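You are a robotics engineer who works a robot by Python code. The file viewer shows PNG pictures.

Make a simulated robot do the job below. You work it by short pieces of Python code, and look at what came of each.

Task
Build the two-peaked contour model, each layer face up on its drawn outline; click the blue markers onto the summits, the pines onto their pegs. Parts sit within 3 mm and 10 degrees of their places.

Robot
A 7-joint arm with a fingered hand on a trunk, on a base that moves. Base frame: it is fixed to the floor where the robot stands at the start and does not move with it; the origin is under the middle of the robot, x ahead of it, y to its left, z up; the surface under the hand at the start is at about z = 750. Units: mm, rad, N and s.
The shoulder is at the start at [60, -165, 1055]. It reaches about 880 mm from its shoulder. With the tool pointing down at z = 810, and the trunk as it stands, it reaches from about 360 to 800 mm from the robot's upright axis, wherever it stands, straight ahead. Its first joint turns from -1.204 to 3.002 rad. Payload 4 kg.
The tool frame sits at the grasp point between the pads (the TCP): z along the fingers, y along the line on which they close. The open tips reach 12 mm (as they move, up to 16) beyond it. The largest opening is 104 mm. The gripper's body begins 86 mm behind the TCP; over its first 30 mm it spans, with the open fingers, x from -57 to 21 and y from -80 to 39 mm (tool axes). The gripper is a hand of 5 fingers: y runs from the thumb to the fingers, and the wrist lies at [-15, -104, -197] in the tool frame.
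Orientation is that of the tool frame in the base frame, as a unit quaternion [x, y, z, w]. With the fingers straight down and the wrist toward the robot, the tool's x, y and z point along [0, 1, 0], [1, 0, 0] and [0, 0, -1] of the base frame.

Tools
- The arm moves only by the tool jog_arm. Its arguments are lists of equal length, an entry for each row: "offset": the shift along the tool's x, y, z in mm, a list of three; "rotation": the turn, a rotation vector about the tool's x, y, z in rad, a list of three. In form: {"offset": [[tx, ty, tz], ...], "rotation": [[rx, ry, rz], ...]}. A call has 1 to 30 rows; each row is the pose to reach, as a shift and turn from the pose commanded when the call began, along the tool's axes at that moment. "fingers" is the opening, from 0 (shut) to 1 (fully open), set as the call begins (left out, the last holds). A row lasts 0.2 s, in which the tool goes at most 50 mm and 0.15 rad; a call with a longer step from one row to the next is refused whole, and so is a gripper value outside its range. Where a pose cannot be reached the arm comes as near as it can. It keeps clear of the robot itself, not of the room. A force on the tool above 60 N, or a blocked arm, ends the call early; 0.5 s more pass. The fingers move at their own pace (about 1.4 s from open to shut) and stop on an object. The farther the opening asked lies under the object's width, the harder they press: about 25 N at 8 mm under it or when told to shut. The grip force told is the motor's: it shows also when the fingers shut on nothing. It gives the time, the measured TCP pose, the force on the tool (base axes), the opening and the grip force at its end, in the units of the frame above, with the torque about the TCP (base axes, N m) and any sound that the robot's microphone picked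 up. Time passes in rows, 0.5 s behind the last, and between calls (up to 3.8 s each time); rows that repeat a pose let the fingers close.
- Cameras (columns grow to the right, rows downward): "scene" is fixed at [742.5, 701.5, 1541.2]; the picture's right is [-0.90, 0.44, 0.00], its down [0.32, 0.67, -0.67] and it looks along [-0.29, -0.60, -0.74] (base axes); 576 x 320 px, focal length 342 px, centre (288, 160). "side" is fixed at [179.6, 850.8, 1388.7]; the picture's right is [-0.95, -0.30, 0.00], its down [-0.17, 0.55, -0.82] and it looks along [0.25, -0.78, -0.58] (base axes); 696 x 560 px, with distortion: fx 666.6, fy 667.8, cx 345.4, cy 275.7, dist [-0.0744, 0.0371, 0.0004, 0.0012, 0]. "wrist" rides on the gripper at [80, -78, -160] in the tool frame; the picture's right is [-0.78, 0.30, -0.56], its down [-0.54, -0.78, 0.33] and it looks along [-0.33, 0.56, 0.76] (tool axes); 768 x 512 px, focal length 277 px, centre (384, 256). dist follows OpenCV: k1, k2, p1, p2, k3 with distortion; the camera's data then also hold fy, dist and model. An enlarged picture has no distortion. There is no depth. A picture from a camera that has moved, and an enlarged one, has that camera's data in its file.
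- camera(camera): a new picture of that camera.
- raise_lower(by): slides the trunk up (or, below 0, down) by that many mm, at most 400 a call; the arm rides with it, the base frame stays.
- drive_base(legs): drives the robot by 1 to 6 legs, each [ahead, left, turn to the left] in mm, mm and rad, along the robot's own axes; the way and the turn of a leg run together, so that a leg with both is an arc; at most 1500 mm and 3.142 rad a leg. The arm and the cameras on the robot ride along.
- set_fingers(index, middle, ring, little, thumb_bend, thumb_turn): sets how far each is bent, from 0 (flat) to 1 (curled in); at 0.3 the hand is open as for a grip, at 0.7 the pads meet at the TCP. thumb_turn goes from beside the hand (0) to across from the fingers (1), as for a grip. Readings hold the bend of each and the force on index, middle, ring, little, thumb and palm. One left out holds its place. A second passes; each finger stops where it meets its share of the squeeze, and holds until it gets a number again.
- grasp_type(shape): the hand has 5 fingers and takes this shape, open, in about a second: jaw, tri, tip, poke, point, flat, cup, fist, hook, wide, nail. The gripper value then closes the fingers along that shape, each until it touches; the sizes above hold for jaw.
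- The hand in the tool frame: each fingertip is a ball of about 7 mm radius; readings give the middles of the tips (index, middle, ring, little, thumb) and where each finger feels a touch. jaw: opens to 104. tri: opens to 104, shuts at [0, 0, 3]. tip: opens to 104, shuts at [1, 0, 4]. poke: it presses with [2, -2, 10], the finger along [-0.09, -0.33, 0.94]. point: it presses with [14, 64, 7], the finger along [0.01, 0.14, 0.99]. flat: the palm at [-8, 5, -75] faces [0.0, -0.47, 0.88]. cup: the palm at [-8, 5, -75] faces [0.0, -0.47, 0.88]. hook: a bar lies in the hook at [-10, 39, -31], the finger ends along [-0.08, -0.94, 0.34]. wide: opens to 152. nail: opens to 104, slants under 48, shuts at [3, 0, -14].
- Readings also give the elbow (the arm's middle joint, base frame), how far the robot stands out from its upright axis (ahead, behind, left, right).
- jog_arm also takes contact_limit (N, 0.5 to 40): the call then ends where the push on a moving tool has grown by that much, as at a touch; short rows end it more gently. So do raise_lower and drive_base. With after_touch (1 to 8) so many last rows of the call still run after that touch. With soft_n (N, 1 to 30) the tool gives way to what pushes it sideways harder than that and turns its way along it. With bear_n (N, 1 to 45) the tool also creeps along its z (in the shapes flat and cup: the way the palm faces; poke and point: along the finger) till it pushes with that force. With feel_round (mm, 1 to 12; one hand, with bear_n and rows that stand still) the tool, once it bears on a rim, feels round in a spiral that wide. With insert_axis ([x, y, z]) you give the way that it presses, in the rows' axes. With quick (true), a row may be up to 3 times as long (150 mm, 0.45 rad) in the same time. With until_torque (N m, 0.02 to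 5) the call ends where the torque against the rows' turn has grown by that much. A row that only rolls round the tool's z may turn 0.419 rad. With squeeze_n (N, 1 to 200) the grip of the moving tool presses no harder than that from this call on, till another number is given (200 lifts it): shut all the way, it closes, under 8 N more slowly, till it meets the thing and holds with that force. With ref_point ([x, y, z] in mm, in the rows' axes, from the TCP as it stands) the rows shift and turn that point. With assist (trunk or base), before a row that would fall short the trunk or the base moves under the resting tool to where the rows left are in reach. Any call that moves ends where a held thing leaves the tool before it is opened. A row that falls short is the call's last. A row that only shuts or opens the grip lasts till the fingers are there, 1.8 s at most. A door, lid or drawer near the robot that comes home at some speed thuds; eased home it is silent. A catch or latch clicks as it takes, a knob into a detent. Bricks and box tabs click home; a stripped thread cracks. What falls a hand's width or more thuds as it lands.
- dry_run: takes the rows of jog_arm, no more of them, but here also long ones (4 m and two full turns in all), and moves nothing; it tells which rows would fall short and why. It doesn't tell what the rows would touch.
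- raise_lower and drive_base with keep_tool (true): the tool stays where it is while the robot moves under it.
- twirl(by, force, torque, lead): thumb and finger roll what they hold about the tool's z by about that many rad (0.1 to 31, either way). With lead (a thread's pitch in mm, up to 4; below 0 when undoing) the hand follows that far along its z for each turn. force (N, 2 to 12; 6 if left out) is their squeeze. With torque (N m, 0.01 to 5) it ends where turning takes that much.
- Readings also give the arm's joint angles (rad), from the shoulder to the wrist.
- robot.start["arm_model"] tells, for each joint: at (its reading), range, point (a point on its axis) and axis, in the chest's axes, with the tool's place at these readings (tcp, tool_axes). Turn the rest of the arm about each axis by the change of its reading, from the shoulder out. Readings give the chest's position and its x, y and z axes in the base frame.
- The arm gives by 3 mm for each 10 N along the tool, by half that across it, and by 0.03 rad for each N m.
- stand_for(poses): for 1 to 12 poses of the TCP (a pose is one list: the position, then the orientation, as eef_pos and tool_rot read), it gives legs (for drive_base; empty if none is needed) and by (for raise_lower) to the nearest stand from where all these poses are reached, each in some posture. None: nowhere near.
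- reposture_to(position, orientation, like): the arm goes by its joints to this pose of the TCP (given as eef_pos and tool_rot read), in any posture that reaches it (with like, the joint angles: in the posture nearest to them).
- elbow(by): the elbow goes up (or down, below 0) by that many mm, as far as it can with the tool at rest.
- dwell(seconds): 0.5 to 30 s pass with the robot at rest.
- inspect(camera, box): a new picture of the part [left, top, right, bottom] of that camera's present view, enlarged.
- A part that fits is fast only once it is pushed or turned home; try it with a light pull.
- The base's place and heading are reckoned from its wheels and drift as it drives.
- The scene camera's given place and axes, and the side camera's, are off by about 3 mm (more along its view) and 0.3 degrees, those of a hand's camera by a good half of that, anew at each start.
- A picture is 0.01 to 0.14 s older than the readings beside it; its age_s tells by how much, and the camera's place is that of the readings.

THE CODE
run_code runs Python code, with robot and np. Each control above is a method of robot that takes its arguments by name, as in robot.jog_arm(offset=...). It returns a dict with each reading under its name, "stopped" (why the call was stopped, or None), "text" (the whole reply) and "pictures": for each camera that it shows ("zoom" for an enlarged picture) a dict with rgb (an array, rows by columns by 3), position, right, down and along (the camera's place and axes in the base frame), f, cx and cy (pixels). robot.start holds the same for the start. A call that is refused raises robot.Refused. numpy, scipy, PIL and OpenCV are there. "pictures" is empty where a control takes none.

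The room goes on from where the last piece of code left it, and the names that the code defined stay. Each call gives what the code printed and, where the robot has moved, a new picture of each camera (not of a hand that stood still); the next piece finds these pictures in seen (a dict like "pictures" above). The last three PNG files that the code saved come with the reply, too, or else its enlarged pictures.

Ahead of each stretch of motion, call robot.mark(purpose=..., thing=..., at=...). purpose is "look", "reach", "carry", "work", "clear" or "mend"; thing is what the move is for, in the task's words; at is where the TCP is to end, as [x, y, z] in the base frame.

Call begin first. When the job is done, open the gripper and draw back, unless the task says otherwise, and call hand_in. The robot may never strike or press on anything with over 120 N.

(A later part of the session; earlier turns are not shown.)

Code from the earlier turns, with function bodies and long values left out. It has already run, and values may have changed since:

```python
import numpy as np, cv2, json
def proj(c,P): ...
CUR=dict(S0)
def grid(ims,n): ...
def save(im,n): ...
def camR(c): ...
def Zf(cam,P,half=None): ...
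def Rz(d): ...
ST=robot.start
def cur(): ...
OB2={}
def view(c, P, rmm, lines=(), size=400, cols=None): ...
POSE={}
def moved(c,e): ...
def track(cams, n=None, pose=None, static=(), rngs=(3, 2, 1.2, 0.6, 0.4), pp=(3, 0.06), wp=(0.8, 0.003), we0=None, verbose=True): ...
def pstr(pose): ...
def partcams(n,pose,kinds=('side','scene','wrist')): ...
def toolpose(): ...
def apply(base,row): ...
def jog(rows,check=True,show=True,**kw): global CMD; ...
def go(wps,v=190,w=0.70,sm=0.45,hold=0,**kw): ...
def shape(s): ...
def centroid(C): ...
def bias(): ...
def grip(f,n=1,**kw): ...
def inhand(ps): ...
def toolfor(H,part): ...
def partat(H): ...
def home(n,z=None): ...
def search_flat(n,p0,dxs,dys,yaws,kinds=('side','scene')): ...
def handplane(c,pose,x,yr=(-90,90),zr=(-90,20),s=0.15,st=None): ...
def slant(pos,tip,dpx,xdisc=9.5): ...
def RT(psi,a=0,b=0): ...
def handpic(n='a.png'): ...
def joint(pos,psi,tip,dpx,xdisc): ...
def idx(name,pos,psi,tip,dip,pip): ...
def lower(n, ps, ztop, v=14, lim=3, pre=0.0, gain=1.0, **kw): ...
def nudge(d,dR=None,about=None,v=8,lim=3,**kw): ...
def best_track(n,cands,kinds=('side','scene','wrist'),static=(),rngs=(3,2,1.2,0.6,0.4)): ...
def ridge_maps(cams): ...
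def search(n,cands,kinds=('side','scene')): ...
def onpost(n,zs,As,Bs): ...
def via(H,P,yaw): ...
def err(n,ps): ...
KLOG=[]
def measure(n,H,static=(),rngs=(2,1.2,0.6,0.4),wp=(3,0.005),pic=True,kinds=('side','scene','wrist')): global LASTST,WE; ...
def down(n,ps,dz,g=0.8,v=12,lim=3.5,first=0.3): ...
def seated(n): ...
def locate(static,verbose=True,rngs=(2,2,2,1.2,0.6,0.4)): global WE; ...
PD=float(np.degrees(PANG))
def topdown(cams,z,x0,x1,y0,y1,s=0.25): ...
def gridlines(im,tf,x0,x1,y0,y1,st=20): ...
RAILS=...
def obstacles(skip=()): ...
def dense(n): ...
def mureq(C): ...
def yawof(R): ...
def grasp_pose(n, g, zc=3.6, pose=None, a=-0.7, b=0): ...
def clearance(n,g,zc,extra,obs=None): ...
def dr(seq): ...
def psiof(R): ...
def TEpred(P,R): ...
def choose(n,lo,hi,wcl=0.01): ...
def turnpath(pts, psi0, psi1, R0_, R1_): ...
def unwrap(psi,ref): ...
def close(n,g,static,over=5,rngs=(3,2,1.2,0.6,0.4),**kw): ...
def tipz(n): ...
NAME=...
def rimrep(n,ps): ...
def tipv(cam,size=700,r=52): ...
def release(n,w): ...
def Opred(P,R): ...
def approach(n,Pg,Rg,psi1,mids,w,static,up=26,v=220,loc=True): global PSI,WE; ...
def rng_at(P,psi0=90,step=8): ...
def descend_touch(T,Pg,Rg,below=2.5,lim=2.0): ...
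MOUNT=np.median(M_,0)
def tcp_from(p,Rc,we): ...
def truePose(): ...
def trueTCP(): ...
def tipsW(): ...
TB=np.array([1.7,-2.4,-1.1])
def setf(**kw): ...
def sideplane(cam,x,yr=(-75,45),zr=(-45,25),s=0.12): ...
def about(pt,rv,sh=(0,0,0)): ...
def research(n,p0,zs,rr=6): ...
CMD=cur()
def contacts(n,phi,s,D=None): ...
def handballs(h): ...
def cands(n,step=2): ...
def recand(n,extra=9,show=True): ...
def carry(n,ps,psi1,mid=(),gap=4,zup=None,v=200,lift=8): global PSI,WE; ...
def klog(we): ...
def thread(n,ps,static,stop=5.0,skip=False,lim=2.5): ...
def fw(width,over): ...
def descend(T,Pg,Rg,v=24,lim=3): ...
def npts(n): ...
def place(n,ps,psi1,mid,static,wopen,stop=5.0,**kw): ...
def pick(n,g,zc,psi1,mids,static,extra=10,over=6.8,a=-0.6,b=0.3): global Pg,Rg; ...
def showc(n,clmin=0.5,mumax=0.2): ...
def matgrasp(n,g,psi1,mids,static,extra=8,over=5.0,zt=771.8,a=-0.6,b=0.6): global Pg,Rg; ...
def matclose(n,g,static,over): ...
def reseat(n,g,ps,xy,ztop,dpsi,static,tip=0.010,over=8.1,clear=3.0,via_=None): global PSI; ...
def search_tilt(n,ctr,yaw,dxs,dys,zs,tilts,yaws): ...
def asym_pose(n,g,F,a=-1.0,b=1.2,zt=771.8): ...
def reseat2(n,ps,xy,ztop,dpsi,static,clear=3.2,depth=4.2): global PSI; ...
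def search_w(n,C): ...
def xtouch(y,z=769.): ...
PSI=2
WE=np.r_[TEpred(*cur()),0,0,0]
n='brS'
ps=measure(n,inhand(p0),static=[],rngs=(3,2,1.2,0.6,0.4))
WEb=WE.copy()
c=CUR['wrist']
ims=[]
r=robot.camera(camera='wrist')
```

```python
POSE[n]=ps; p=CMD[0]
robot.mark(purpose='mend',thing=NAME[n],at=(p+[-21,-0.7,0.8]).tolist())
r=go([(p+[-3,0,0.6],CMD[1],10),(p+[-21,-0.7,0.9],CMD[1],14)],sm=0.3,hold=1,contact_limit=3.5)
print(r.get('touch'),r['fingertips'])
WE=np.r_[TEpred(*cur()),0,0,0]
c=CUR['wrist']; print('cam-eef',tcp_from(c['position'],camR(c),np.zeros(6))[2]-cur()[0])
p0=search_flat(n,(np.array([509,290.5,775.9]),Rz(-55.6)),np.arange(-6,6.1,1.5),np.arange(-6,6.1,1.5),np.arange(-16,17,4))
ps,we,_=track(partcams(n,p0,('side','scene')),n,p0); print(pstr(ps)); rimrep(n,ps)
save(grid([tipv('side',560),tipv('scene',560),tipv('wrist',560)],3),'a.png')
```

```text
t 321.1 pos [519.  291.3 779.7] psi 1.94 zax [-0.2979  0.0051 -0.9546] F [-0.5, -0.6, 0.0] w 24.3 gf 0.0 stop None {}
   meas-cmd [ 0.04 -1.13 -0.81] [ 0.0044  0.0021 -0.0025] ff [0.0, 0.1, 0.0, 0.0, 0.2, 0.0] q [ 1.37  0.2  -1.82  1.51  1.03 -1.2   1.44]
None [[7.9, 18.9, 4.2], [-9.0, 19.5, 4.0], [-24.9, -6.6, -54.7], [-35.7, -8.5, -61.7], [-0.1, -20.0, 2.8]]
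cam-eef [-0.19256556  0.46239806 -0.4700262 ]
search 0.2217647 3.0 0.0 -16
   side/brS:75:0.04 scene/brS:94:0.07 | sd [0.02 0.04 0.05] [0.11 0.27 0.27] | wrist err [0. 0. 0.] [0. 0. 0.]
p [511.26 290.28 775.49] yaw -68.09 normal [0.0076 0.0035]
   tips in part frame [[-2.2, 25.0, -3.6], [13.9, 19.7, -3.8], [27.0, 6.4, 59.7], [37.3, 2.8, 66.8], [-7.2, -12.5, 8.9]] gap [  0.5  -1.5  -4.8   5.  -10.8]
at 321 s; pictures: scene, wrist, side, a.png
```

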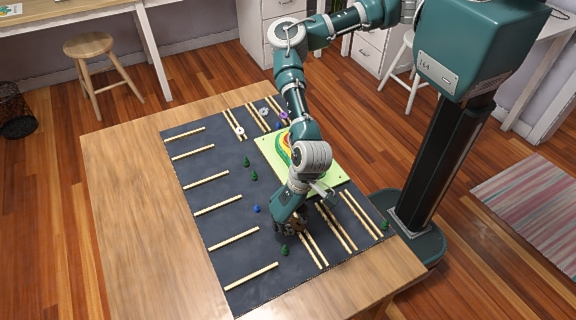

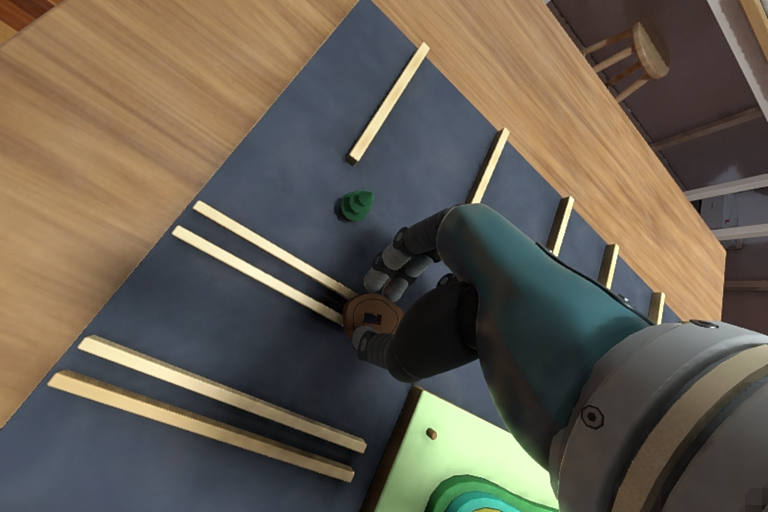

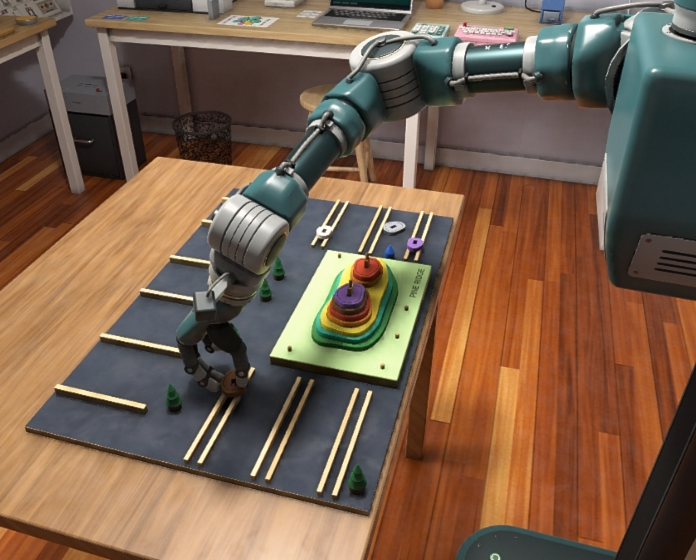

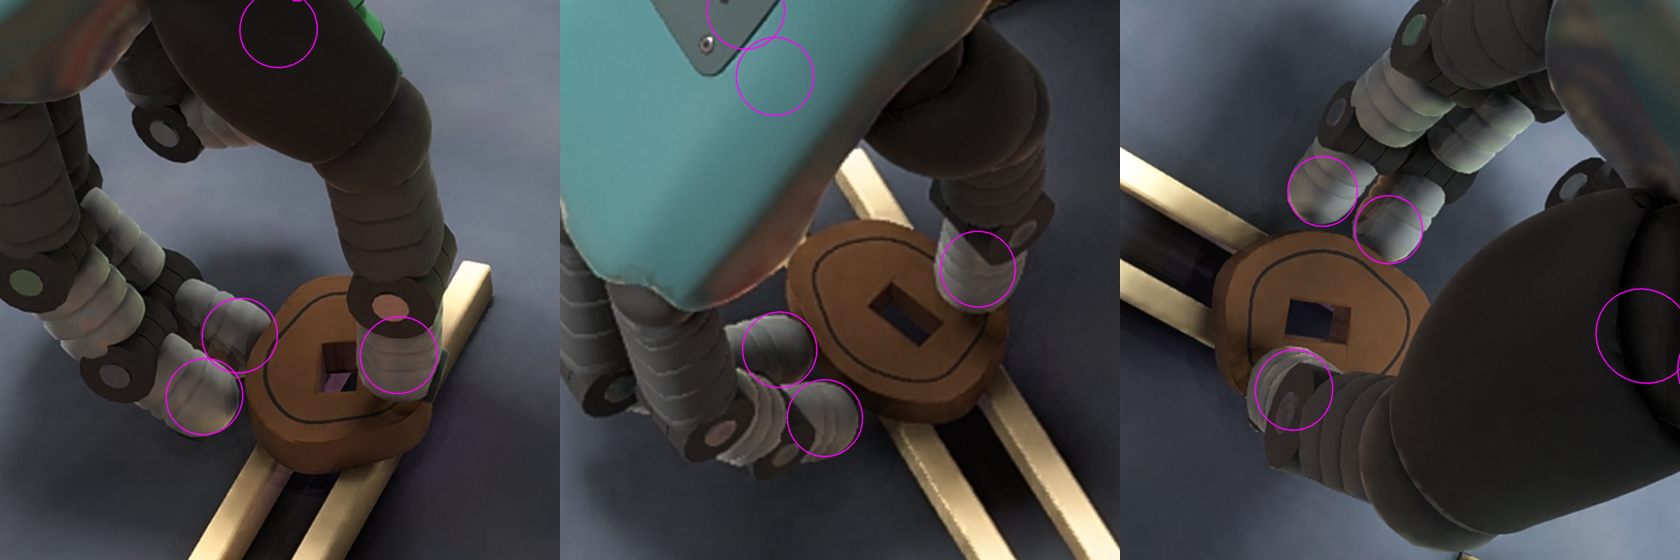

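```python
POSE[n]=(np.r_[ps[0][:2],775.9],Rz(yawof(ps[1])))
recand(n,show=False); showc(n,clmin=0.0,mumax=0.25); print(PD)
```

```text
phi 78 pick 10 place 170 s 1.0 w 33.4 mu 0.13 dy -0.3 normals -19 10 8 4.8 rail
   phi 84 pick 16 place 176 s 1.0 w 32.9 mu 0.06 dy 0.1 normals -14 14 6 4.0 rail
   phi 94 pick 26 place 186 s 0.0 w 32.6 mu 0.03 dy 0.2 normals -14 14 -4 2.1 rail
   phi 96 pick 28 place 188 s 0.0 w 32.6 mu 0.01 dy 0.3 normals -16 17 -0 1.5 rail
   phi 230 pick 162 place -38 s 1.0 w 35.5 mu 0.16 dy -0.0 normals -30 32 12 0.9 rail
   phi 234 pick 166 place -34 s 2.0 w 34.9 mu 0.08 dy 0.4 normals -25 32 7 1.6 rail
   phi 244 pick 176 place -24 s 2.0 w 34.2 mu 0.07 dy -0.9 normals -23 25 6 3.7 rail
   phi 254 pick 186 place -14 s 3.0 w 33.4 mu 0.07 dy -0.4 normals -19 27 7 4.1 rail
   phi 262 pick 194 place -6 s 4.0 w 32.9 mu 0.05 dy 0.3 normals -15 27 6 2.9 rail
   phi 266 pick 198 place -2 s 3.0 w 33.1 mu 0.02 dy -0.0 normals -14 18 4 2.1 rail
   phi 272 pick 204 place 4 s 1.0 w 33.3 mu 0.04 dy -0.1 normals -9 13 -1 0.5 rail
   phi 348 pick -80 place 80 s -3.0 w 42.6 mu 0.09 dy 0.8 normals -24 21 -7 0.1 rail
92.0409878107672
at 321 s; pictures: none, as the robot has not moved
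```

```python
g=choose(n,82,86); gB=g
Pg,Rg=grasp_pose(n,g,3.6,a=-0.6,b=0.3)
robot.mark(purpose='reach',thing=NAME[n],at=Pg.tolist())
p=CMD[0]; hov=Pg-Opred(Pg,Rg)+[0,0,9]; p1=unwrap(psiof(Rg),16); print(p,hov,p1)
r=go(turnpath([(p+[-0.5,0,5],0.0,18),(hov,1,30)],PSI,p1,CMD[1],Rg),w=0.45,sm=0.35,fingers=fw(g['w']+10,0)); PSI=p1
WE=np.r_[TEpred(*cur()),0,0,0]
ps,we,_=track(partcams(n,POSE[n],('side','scene')),n,POSE[n]); print(pstr(ps)); POSE[n]=(np.r_[ps[0][:2],775.9],Rz(yawof(ps[1])))
Pg,Rg=grasp_pose(n,g,3.6,a=-0.6,b=0.3)
locate([n,'green','teal','yel'],rngs=(3,3,2,2,1.2,0.6,0.4)); T=trueTCP(); print('to go',Pg-T); rimrep(n,POSE[n])
```

```text
brS {'phi': 84.0, 's': 1.0, 'dy': 0.09, 'mu': 0.06, 'w': 32.87, 'yc': 0.5, 'nt': 6.08, 'ni': -14.38, 'nm': 14.0, 'cl': (np.float64(4.0), np.str_('rail'))}
[518.96314675 292.4252676  780.50842422] [514.50344323 288.46619807 783.42128822] 15.906960455175863
t 323.5 pos [513.6 288.  783.5] psi 16.01 zax [ 0.0056  0.0108 -0.9999] F [0.1, 0.6, -1.1] w 40.1 gf 0.0 stop None {}
   meas-cmd [-0.9  -0.47  0.08] [0.0029 0.003  0.0018] ff [0.0, 0.0, 0.0, 0.0, 0.0, 0.0] q [ 1.37  0.3  -1.92  1.75  0.59 -1.09  1.55]
   side/brS:157:0.09 scene/brS:100:0.09 | sd [0.03 0.04 0.04] [0.11 0.18 0.27] | wrist err [0. 0. 0.] [0. 0. 0.]
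p [510.81 290.59 775.88] yaw -68.21 normal [0.0006 0.0007]
   wrist/brS:166:0.08 | sd [3. 3. 3.] [3.44 3.44 3.44] | wrist err [-0.13  0.35 -0.27] [ 0.0023 -0.0016  0.0008]
   TCP error by wrist camera [ 0.17  0.8  -0.23] 166
to go [-0.21705303  0.06265339 -8.20305635]
   tips in part frame [[-4.0, 28.9, 4.4], [12.6, 27.1, 4.3], [25.8, -9.2, 62.7], [36.4, -12.3, 69.6], [-1.6, -27.8, 5.5]] gap [ 4.6  4.8 -3.   7.8  4.3]
at 324 s; pictures: scene, wrist, side, 1974_zoom.png, 1975_zoom.png, 1977_zoom.png
```

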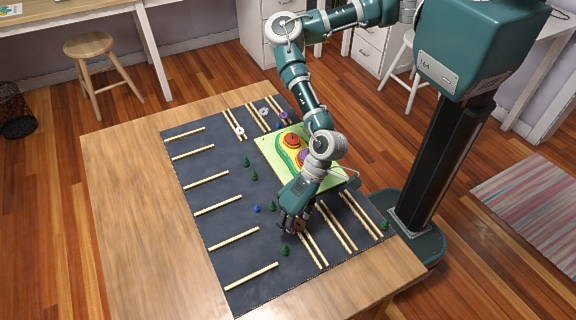

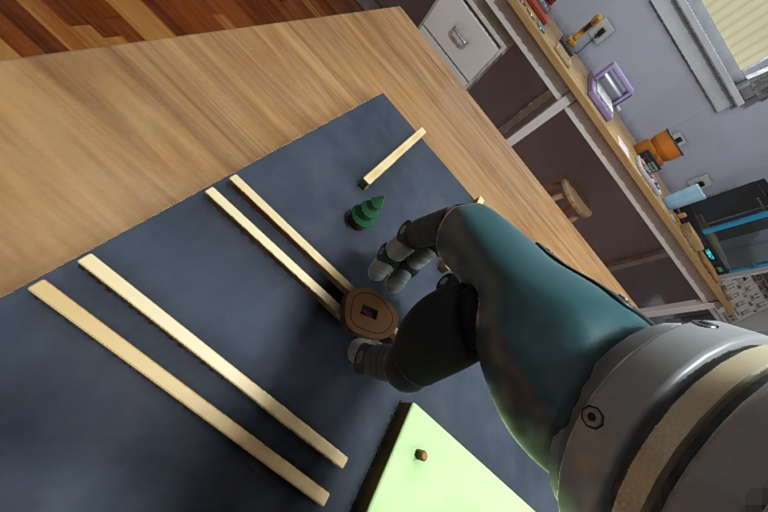

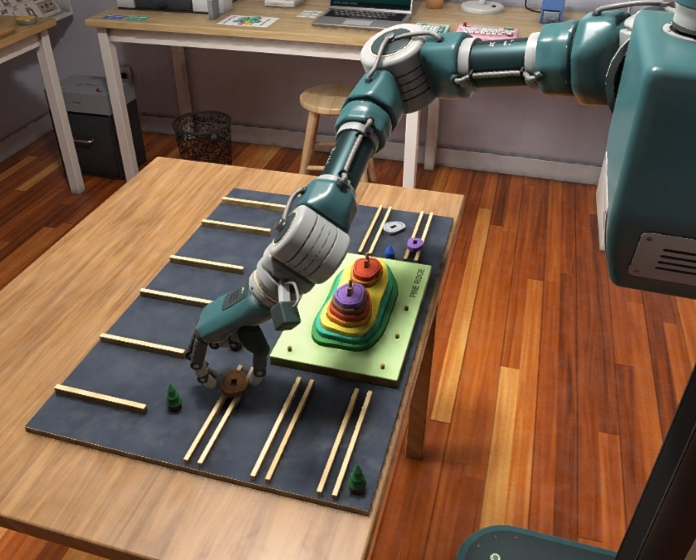

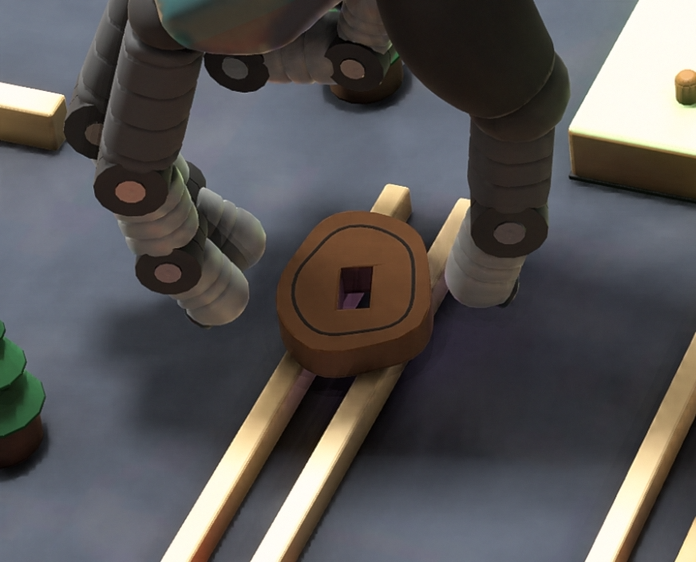

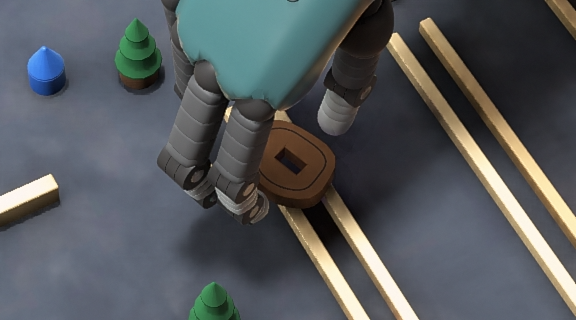

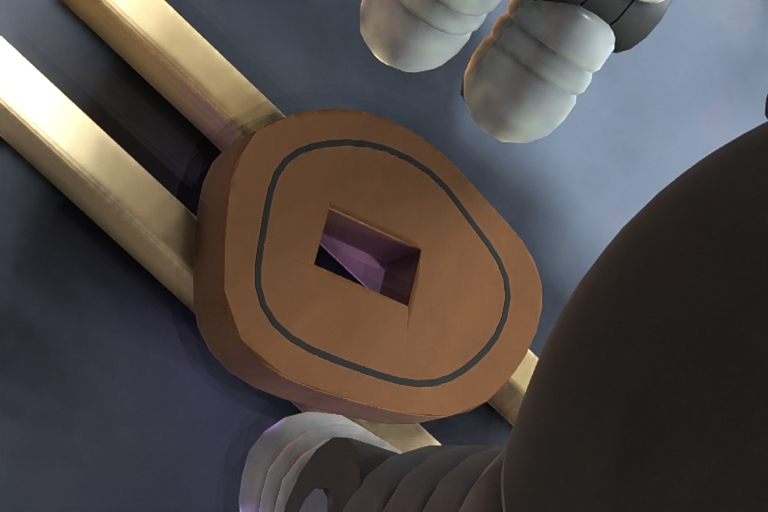

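```python
r=descend(T,Pg,Rg,v=16,lim=2.5)
locate([n]); T=trueTCP(); print('left',Pg-T); rimrep(n,POSE[n])
if not r['stopped'] and np.abs(Pg-T).max()<2.0:
    ps=close(n,g,[],over=6.8); print(ST.get('touch'))
```

```text
t 324.8 pos [514.1 288.6 774.9] psi 15.94 zax [ 0.0128  0.0104 -0.9999] F [0.6, -0.3, 0.0] w 40.1 gf 0.0 stop None {}
   meas-cmd [-0.19  0.07 -0.32] [ 0.0068 -0.0046  0.0052] ff [0.0, 0.0, 0.1, 0.0, 0.0, 0.1] q [ 1.36  0.3  -1.92  1.74  0.56 -1.09  1.56]
   wrist/brS:161:0.06 | sd [3. 3. 3.] [3.44 3.44 3.44] | wrist err [ 0.18 -1.09 -1.52] [ 0.0031 -0.0051  0.0036]
   TCP error by wrist camera [ 1.19 -0.23 -1.19] 161
left [-0.97413957  1.08159895 -0.82948481]
   tips in part frame [[-2.8, 29.3, -2.8], [13.8, 27.4, -2.9], [26.8, -9.2, 55.3], [37.4, -12.3, 62.2], [-0.3, -27.5, -2.1]] gap [ 4.8  5.6 -2.1  8.7  4. ]
t 326.2 pos [513.9 288.5 774.9] psi 15.94 zax [ 0.0128  0.0104 -0.9999] F [-0.5, 0.5, -0.6] w 28.3 gf 12.4 stop None {}
   meas-cmd [-0.39 -0.03 -0.32] [ 0.0068 -0.0046  0.0052] ff [6.9, 6.4, 0.0, 0.0, 13.6, 0.0] q [ 1.36  0.3  -1.92  1.74  0.56 -1.09  1.56]
   tips [[8.8, 21.9, 4.3], [-8.9, 20.3, 4.2], [-24.7, -7.1, -60.6], [-36.0, -8.9, -65.6], [-0.4, -19.7, 2.8]]
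   side/brS:116:0.06 scene/brS:48:0.09 wrist/brS:143:0.04 | sd [0.03 0.06 0.06] [0.1  0.17 0.21] | wrist err [ 1.36 -0.46 -1.13] [ 0.0026 -0.0004 -0.0017]
brS p [513.   291.7  776.58] yaw -72.33 normal [0.0187 0.033 ] | off [108.64 258.16] rot deg [  -1.91   -2.5  -164.37] | vs predicted [2.19 1.11 0.68]
   tips in part frame [[-5.3, 20.9, -3.0], [12.3, 18.7, -3.6], [29.3, -11.8, 59.5], [40.7, -14.2, 64.0], [2.6, -21.0, -3.6]] gap [-3.1 -3.   1.4 12.5 -2.2]
[[7.2, 17.4, 4.4], [-8.9, 16.0, 3.1], None, None, [0.8, -14.8, 2.7]]
at 326 s; pictures: scene, wrist, side, a.png
```

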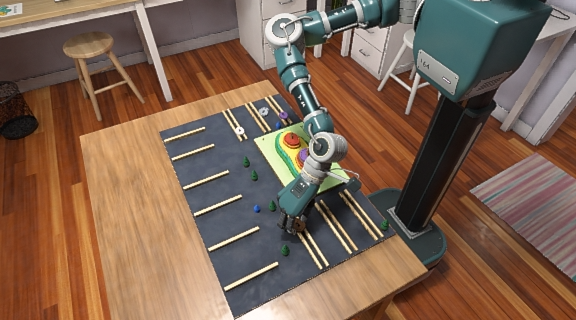

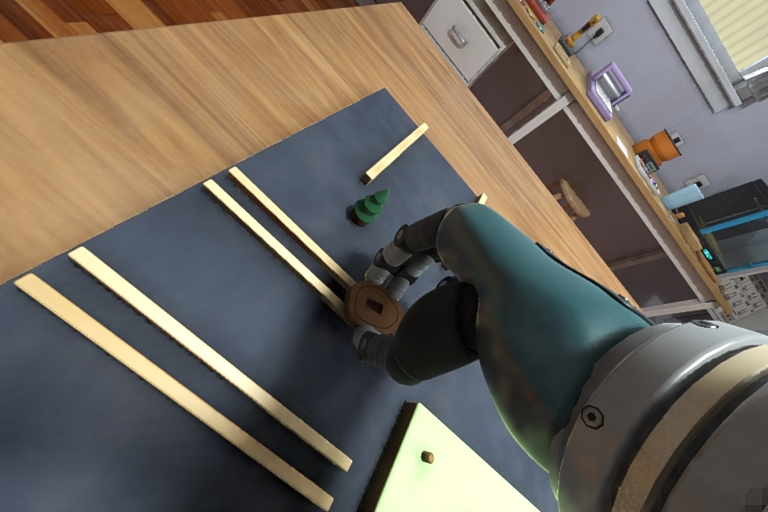

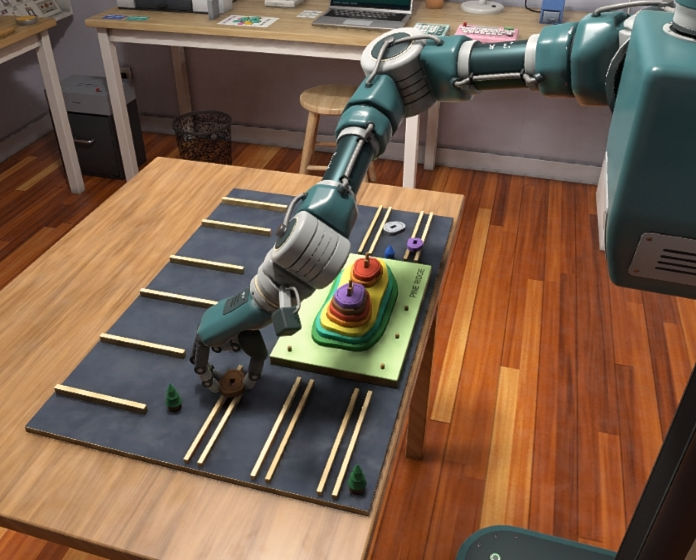

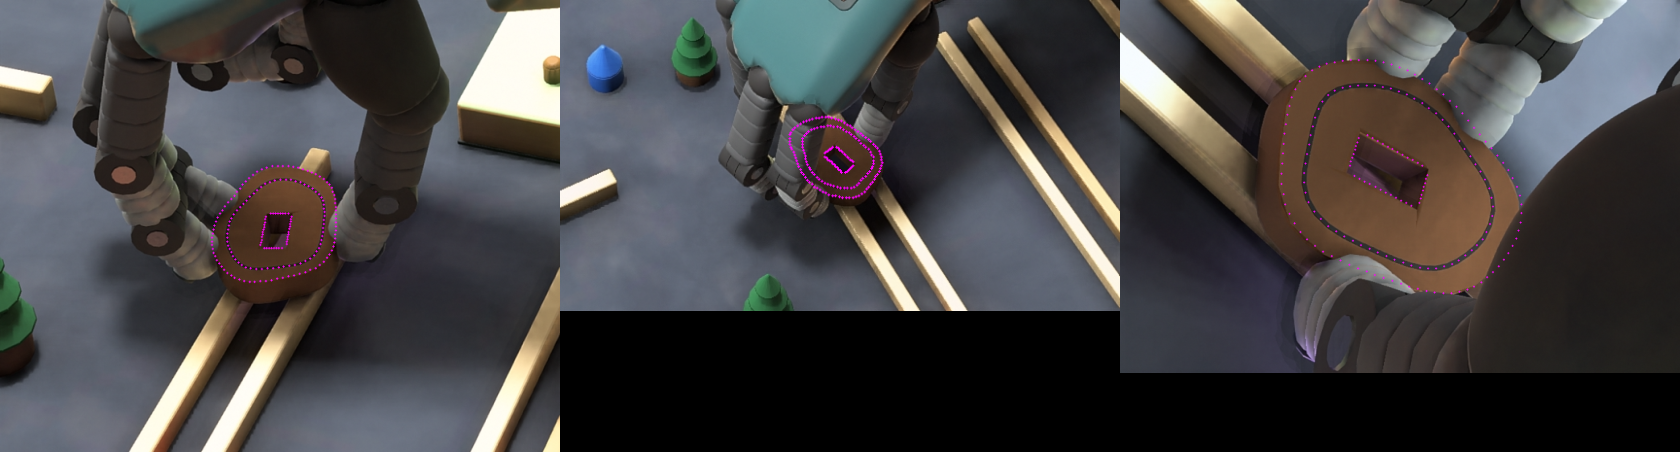

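```python
ps,ok=place(n,ps,180,[((488,170,874),0.52)],['yel','redS','orS','redL','brL','puL'],g['w']+9); print(ok)
```

```text
t 331.9 pos [405.8  32.6 849.7] psi -179.47 zax [-0.0394 -0.037  -0.9985] F [0.4, -0.2, -0.3] w 26.9 gf 6.8 stop None {}
   meas-cmd [-1.28 -1.16 -0.99] [-0.003  -0.0009  0.0063] ff [3.7, 3.6, 0.0, 0.0, 6.6, 0.1] q [ 1.55  0.71 -1.91  1.66  2.04 -1.67 -2.24]
   side/brS:48:0.05 scene/brS:58:0.08 wrist/brS:413:0.03 wrist/yel:162:0.12 wrist/redS:340:0.11 wrist/orS:80:0.15 wrist/redL:113:0.12 wrist/brL:60:0.16 wrist/puL:314:0.16 | sd [0.02 0.02 0.03] [0.06 0.09 0.09] | wrist err [-3.88  4.45  0.81] [-0.0023 -0.0023  0.0028]
brS p [404.78  32.17 849.74] yaw 93.05 normal [0.019  0.0083] | off [ 0.42 -1.17] rot deg [-0.46  1.09  1.01] | vs predicted [ 1.2  -0.03 -0.79]
   tips in part frame [[-4.2, 22.2, -2.4], [12.3, 19.5, -2.9], [28.9, -8.3, 66.2], [41.6, -9.4, 71.0], [2.3, -21.5, -2.4]] gap [-2.1 -2.3 -0.6 11.5 -1.8]
t 333.8 pos [406.5  33.9 838. ] psi 179.5 zax [-0.0213 -0.0268 -0.9994] F [-0.1, 0.0, -1.2] w 27.3 gf 7.8 stop None {}
   meas-cmd [-0.01 -0.92 -1.98] [-0.0016 -0.0006  0.0056] ff [3.1, 3.0, 0.0, 0.0, 5.7, 0.0] q [ 1.53  0.72 -1.9   1.67  2.02 -1.64 -2.23]
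    [[7.2, 17.6, 4.4], [-6.5, 16.4, 3.9], None, None, [1.0, -15.8, 2.7]]
   side/brS:47:0.08 scene/brS:53:0.07 wrist/brS:391:0.03 wrist/yel:162:0.13 wrist/redS:265:0.12 wrist/orS:97:0.12 wrist/redL:102:0.11 wrist/brL:56:0.21 wrist/puL:256:0.15 | sd [0.02 0.02 0.03] [0.06 0.09 0.09] | wrist err [-4.6   4.94 -0.45] [ 0.0013 -0.0016  0.0028]
brS p [404.64  33.27 839.23] yaw 91.96 normal [-0.0057  0.0137] | off [ 0.48 -0.12] rot deg [-0.79 -0.33 -0.08] | vs predicted [ 0.44 -0.01  0.24]
t 335.4 pos [405.5  33.2 829.1] psi 179.5 zax [-0.0255 -0.014  -0.9996] F [0.7, 0.0, -0.1] w 27.3 gf 6.9 stop None {}
   meas-cmd [-0.67 -1.63 -0.55] [ 0.0002 -0.001   0.0043] ff [3.1, 3.1, 0.1, 0.0, 5.9, 0.1] q [ 1.5   0.72 -1.9   1.66  2.01 -1.62 -2.25]
    [[7.4, 16.5, 4.9], [-6.9, 16.3, 3.6], None, None, [1.5, -16.5, 3.5]]
   side/brS:44:0.05 scene/brS:40:0.11 wrist/brS:367:0.03 wrist/yel:164:0.09 wrist/redS:149:0.14 wrist/orS:72:0.12 wrist/redL:110:0.14 wrist/brL:56:0.16 wrist/puL:231:0.09 | sd [0.02 0.02 0.03] [0.06 0.08 0.09] | wrist err [-3.94  5.2   0.89] [-0.0008 -0.0026  0.0045]
brS p [403.56  32.97 829.26] yaw 91.87 normal [0.0004 0.0057] | off [-0.64 -0.36] rot deg [-0.32  0.02 -0.17] | vs predicted [-0.73 -0.31  0.37]
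   tips in part frame [[-4.2, 21.9, -2.3], [11.7, 19.0, -2.1], [27.6, -8.5, 66.8], [40.2, -9.7, 71.9], [2.4, -21.7, -2.3]] gap [-2.3 -3.  -1.7 10.3 -1.5]
t 336.9 pos [405.5  32.9 829.3] psi 179.5 zax [-0.0255 -0.014  -0.9996] F [-0.3, 0.6, -0.2] w 39.6 gf 0.0 stop None {}
   meas-cmd [-0.67 -1.93 -0.35] [ 0.0002 -0.001   0.0043] ff [0.0, 0.0, 0.0, 0.0, 0.0, 0.1] q [ 1.5   0.72 -1.9   1.66  2.01 -1.62 -2.25]
   tips [[9.3, 27.2, 3.6], [-8.0, 27.7, 3.4], [-25.7, -6.8, -58.2], [-36.4, -7.8, -64.0], [0.0, -29.7, 2.7]]
   side/brS:50:0.02 scene/brS:46:0.06 | sd [0.03 0.06 0.05] [0.1  0.19 0.3 ] | wrist err [0. 0. 0.] [0. 0. 0.]
seated? brS dz -0.14 off [-0.2   0.02] rot [-0.02 -0.06  0.57]
True
at 337 s; pictures: scene, wrist, side, b.png, a.png, c.png
```

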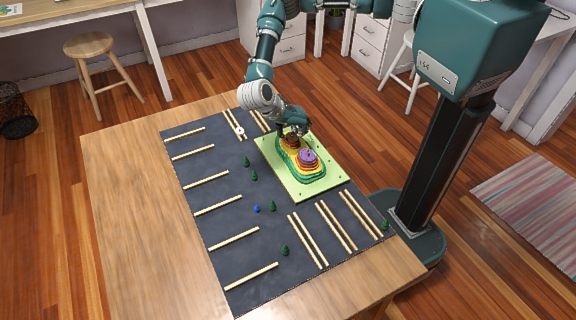

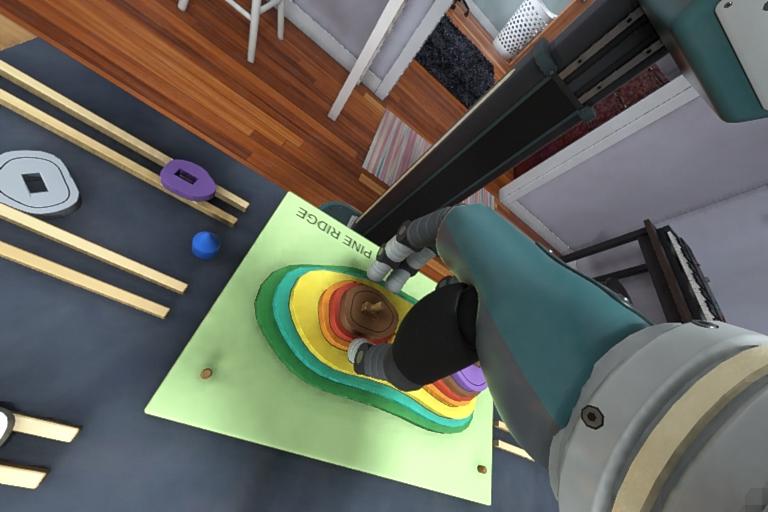

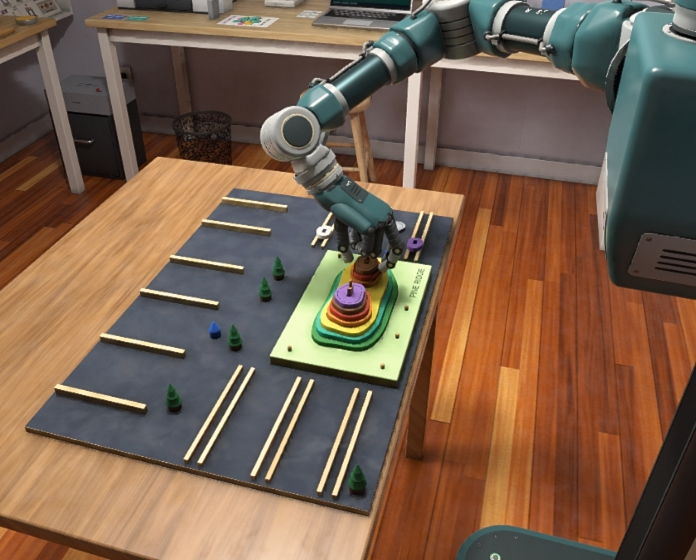

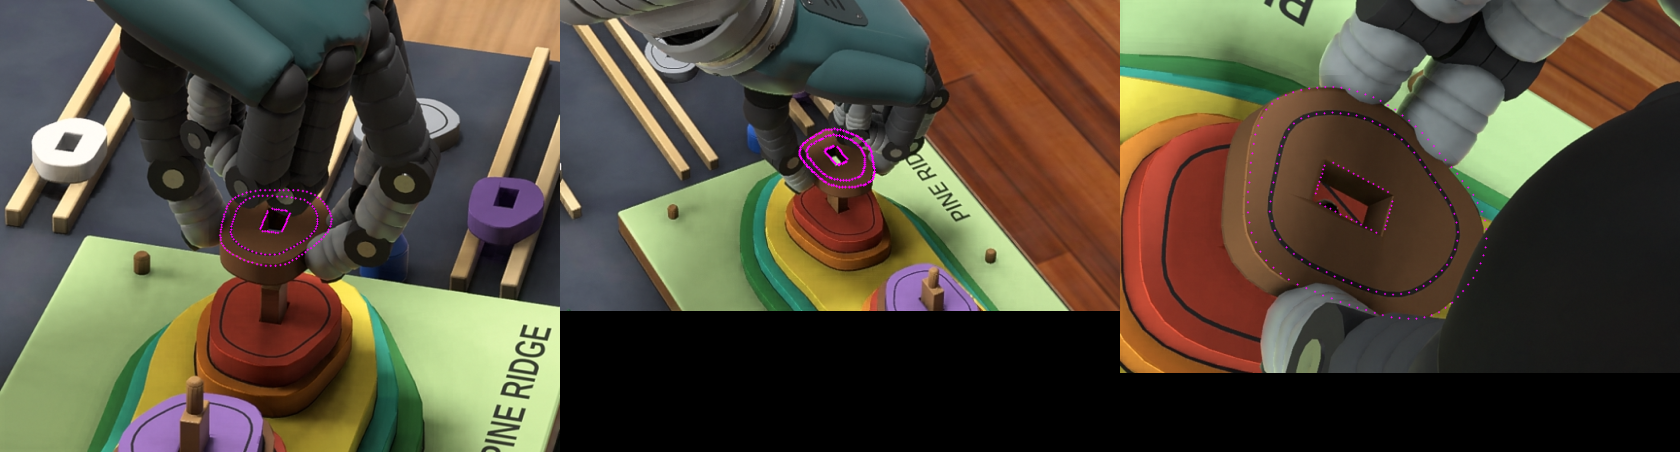

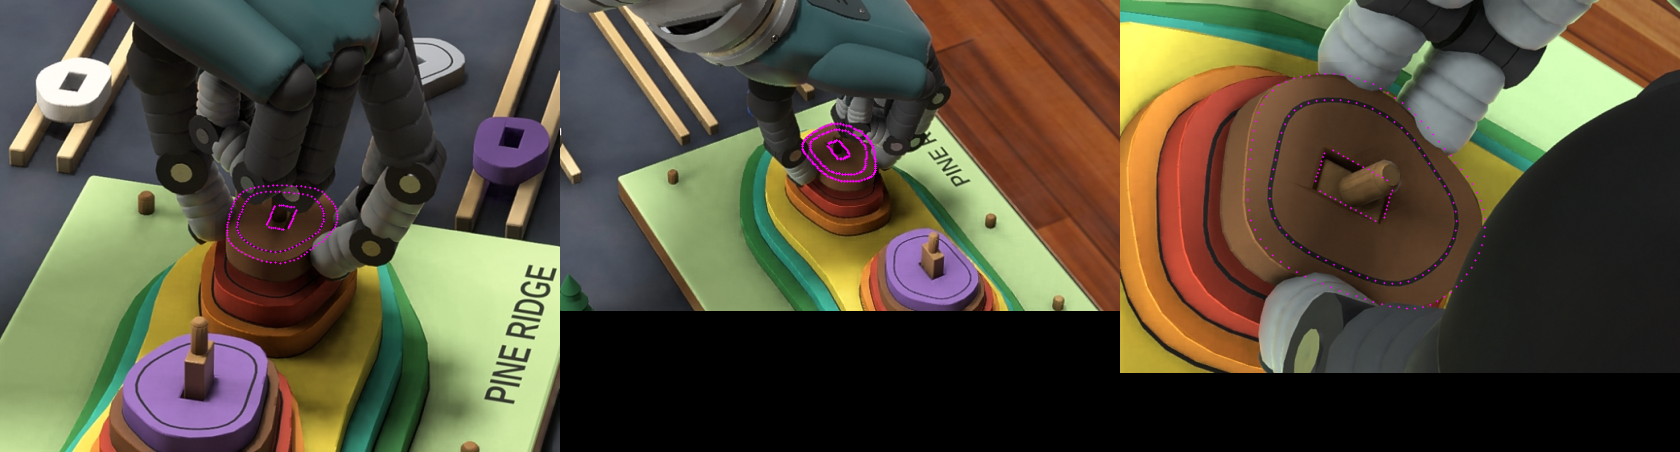

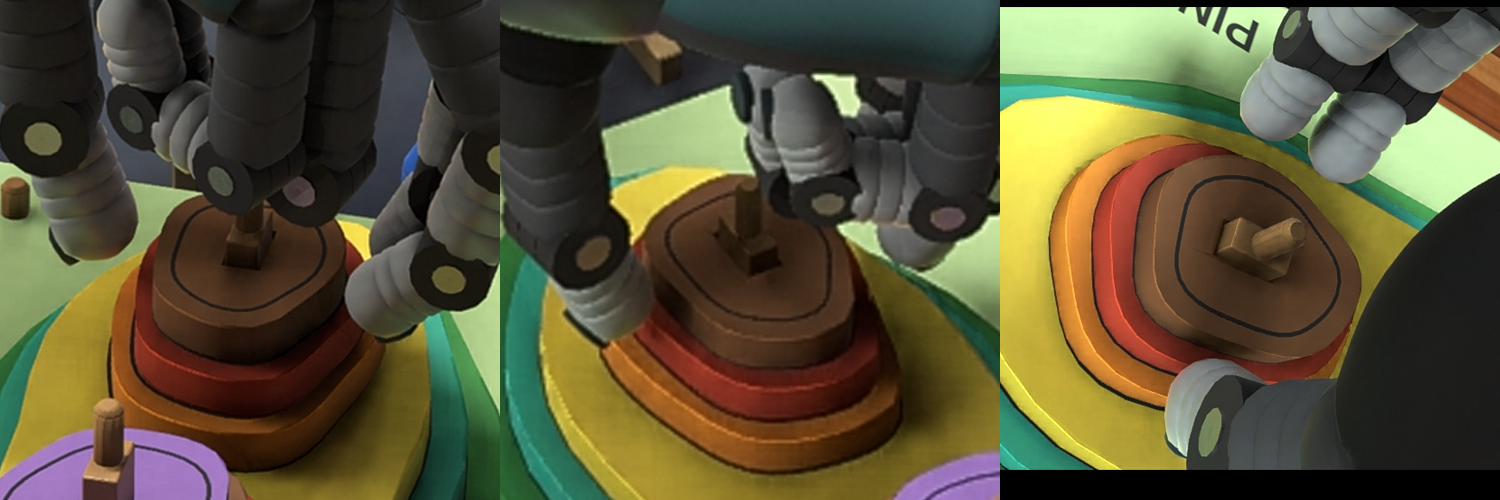

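```python
locate(['yel','teal','green','redS','orS','brS'])
for m in ['puS','gray','white']:
    p0=POSE[m]; cams=[(k,(moved(c,WE) if k=='wrist' else c)) for k,c in partcams(m,p0,('side','scene','wrist'))]
    print(m,'old',pstr(p0),[k for k,_ in cams])
    ps_,we_,_=track([c for c in cams if c[0]!='wrist'],m,p0); print('   fixed',pstr(ps_))
ims=[]
for m in ['puS','gray']:
    p0=POSE[m]; L=[p0[0]+np.c_[dense(m),np.zeros(len(dense(m)))]@p0[1].T]
    ims+=[view(Zf('side',p0[0]),p0[0],32,L,450),view(Zf('scene',p0[0]),p0[0],32,L,450),view(moved(Zf('wrist',p0[0],70),WE),p0[0],32,L,450)]
save(grid(ims,3),'a.png')
print(OB2)
n='puS'; recand(n,show=False); showc(n,clmin=0.0,mumax=0.25)
```

```text
wrist/yel:186:0.14 wrist/teal:240:0.18 wrist/green:175:0.24 wrist/brS:747:0.05 wrist/redS:159:0.26 wrist/orS:140:0.14 | sd [3. 3. 3.] [3.44 3.44 3.44] | wrist err [-3.81  4.47 -0.6 ] [ 0.0029  0.0037 -0.0006]
   TCP error by wrist camera [-4.34  4.98 -0.07] 1647
puS old p [ 360.28 -119.59  775.95] yaw 92.39 normal [0. 0.] ['side', 'scene', 'wrist']
   side/puS:96:0.08 | sd [0.44 2.41 1.53] [0.19 0.38 0.29] | wrist err [0. 0. 0.] [0. 0. 0.]
   fixed p [ 359.93 -117.93  776.89] yaw 92.10 normal [0.0023 0.0004]
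gray old p [ 411.85 -172.02  767.89] yaw 54.14 normal [0. 0.] ['side', 'scene', 'wrist']
   side/gray:56:0.05 scene/gray:11:0.08 | sd [0.06 0.31 0.18] [0.18 0.28 0.8 ] | wrist err [0. 0. 0.] [0. 0. 0.]
   fixed p [ 411.51 -169.73  769.27] yaw 51.88 normal [0.0069 0.0054]
white old p [ 523.13 -108.45  775.94] yaw 92.01 normal [0. 0.] ['side', 'scene']
   side/white:84:0.07 scene/white:80:0.17 | sd [0.03 0.09 0.06] [0.17 0.32 0.27] | wrist err [0. 0. 0.] [0. 0. 0.]
   fixed p [ 523.15 -108.48  775.84] yaw 91.91 normal [0.0218 0.0072]
{'postA': array([400.7605074 , 129.94638494, 855.88535606]), 'postB': array([404.2053432 ,  33.28188732, 839.88535606]), 'peg1': array([463.81447566, 209.15649033, 782.89210682]), 'peg2': array([470.56720823, -34.32709245, 782.86953273]), 'peg3': array([332.0562144 , 204.25227201, 782.50120846]), 'peg4': array([328.52461257, 137.3372083 , 782.32987522]), 'peg5': array([330.97554067,  70.3919613 , 782.41239691]), 'pine1': array([572.36224778, 341.84900241, 803.48968931]), 'pine2': array([547.75504286, 210.00975794, 803.08353261]), 'pine3': array([552.24341329,  90.11977391, 803.73671048]), 'pine4': array([554.32871145,  30.4236491 , 803.13033797]), 'pine5': array([311.58258762, 390.09256749, 802.38041111]), 'mk1': array([588.36247561, 194.62806255, 785.33396382]), 'mk2': array([395.67716387, -82.23933003, 787.34961394])}
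   phi 78 pick 170 place 170 s 2.0 w 25.3 mu 0.12 dy 0.3 normals -21 19 9 0.4 rail
   phi 86 pick 178 place 178 s 2.0 w 24.8 mu 0.03 dy 0.7 normals -15 22 6 1.6 rail
   phi 88 pick 180 place 180 s 1.0 w 24.9 mu 0.02 dy 0.0 normals -19 21 3 2.0 rail
   phi 96 pick 188 place 188 s 1.0 w 24.9 mu 0.02 dy 0.5 normals -18 19 -1 1.4 rail
   phi 104 pick 196 place 196 s 0.0 w 25.3 mu 0.10 dy 0.4 normals -21 23 -8 0.0 rail
   phi 262 pick -6 place -6 s 1.0 w 25.8 mu 0.06 dy -0.9 normals -15 18 7 1.0 rail
   phi 270 pick 2 place 2 s 0.0 w 25.8 mu 0.03 dy -0.2 normals -9 12 0 2.2 rail
   phi 272 pick 4 place 4 s -1.0 w 25.8 mu 0.01 dy -0.2 normals -10 10 -3 1.9 rail
   phi 280 pick 12 place 12 s -3.0 w 25.7 mu 0.04 dy 0.3 normals -14 13 -6 0.4 rail
at 337 s; pictures: a.png
```

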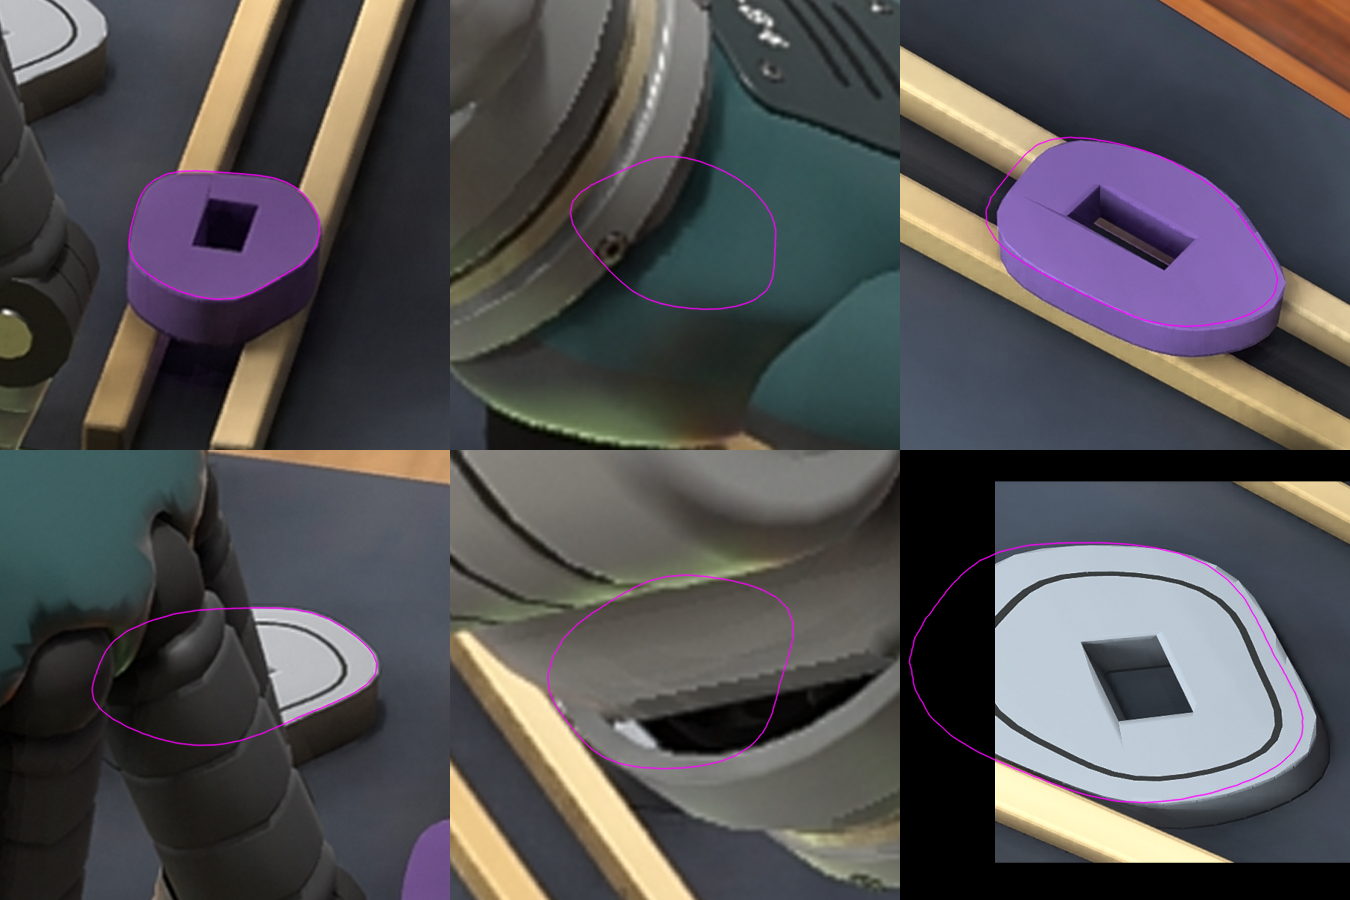

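```python
g=choose(n,88,92); p=CMD[0]
ps=pick(n,g,3.5,182,[(p+[0,0,12],0,45),(p+[-2,-8,28],0.1,120),((375,-70,850),0.6)],['gray','green','teal'],extra=10,over=6.5)
```

```text
puS {'phi': 88.0, 's': 1.0, 'dy': 0.02, 'mu': 0.02, 'w': 24.94, 'yc': 0.1, 'nt': 2.8, 'ni': -18.56, 'nm': 20.9, 'cl': (np.float64(2.0), np.str_('rail'))}
t 339.3 pos [ 362.8 -121.2  796.9] psi -179.52 zax [-0.0155 -0.0043 -0.9999] F [-0.6, 0.0, 0.0] w 34.5 gf 0.1 stop None {}
   meas-cmd [ 1.14 -0.47 -1.69] [0.001  0.0051 0.0016] ff [0.1, 0.0, 0.1, 0.1, 0.0, 0.0] q [ 1.49  1.08 -1.99  1.71  1.83 -1.63 -2.56]
   wrist/puS:92:0.14 wrist/gray:153:0.09 wrist/green:52:0.09 wrist/teal:89:0.08 | sd [3. 3. 3.] [3.44 3.44 3.44] | wrist err [-6.63  2.94  0.  ] [ 0.0062 -0.0107 -0.0013]
   TCP error by wrist camera [-4.82  4.03 -0.38] 386
   to go [  0.33   0.6  -21.69] [[9.2, 23.7, 3.8], [-8.0, 23.9, 3.4], [-25.2, -7.2, -56.1], [-36.3, -7.7, -61.9], [-0.3, -24.5, 2.7]]
t 341.1 pos [ 362.9 -118.9  775.8] psi -179.36 zax [-0.0197 -0.0114 -0.9997] F [0.7, -0.9, -0.3] w 34.5 gf 0.1 stop None {}
   meas-cmd [ 0.91  1.24 -1.1 ] [0.0038 0.0032 0.0071] ff [0.1, 0.0, 0.1, 0.0, 0.0, 0.0] q [ 1.44  1.05 -2.    1.68  1.82 -1.6  -2.57]
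   wrist/puS:104:0.11 wrist/gray:154:0.10 wrist/green:33:0.18 wrist/teal:50:0.05 | sd [3. 3. 3.] [3.44 3.44 3.44] | wrist err [-5.97  3.95 -0.68] [ 0.0048 -0.0083 -0.0008]
   TCP error by wrist camera [-4.58  4.78 -0.98] 341
left [-0.5217968  -0.27767098 -0.74975639]
   tips in part frame [[-7.2, 23.5, -2.6], [10.0, 23.2, -2.3], [26.5, -9.1, 56.9], [37.6, -10.0, 62.6], [0.8, -25.0, -2.0]] gap [ 4.1  4.2  2.4 12.9  5. ]
t 342.5 pos [ 362.4 -119.   776. ] psi -179.36 zax [-0.0197 -0.0114 -0.9997] F [-2.2, -0.7, 1.0] w 20.9 gf 14.2 stop None {}
   meas-cmd [ 0.41  1.14 -0.9 ] [0.0038 0.0032 0.0071] ff [7.9, 6.1, 0.1, 0.1, 13.3, 0.0] q [ 1.44  1.05 -2.    1.68  1.82 -1.6  -2.57]
   tips [[9.0, 17.1, 4.9], [-9.2, 15.1, 2.4], [-24.5, -7.6, -59.9], [-36.6, -6.9, -65.8], [0.1, -16.3, 2.5]]
   side/puS:27:0.12 scene/puS:28:0.10 wrist/puS:76:0.04 wrist/gray:156:0.10 wrist/green:31:0.12 wrist/teal:51:0.06 | sd [0.07 0.03 0.04] [0.2  0.4  0.25] | wrist err [-6.7   4.04 -0.36] [ 0.0039 -0.0129 -0.002 ]
puS p [ 359.7  -120.01  776.72] yaw 94.76 normal [-0.0173 -0.0129] | off [ -44.37 -153.19] rot deg [ 0.72 -1.01  2.71] | vs predicted [-0.58 -0.42  0.77]
   tips in part frame [[-6.2, 17.2, -4.1], [11.8, 13.8, -1.9], [26.4, -11.5, 59.5], [38.7, -11.8, 65.2], [0.2, -16.8, -2.6]] gap [-2.2 -3.5  3.7 14.6 -3.2]
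[[8.2, 13.1, 4.2], [-7.4, 11.9, 5.1], None, None, [0.0, -12.5, 1.7]]
at 342 s; pictures: scene, wrist, side, a.png
```

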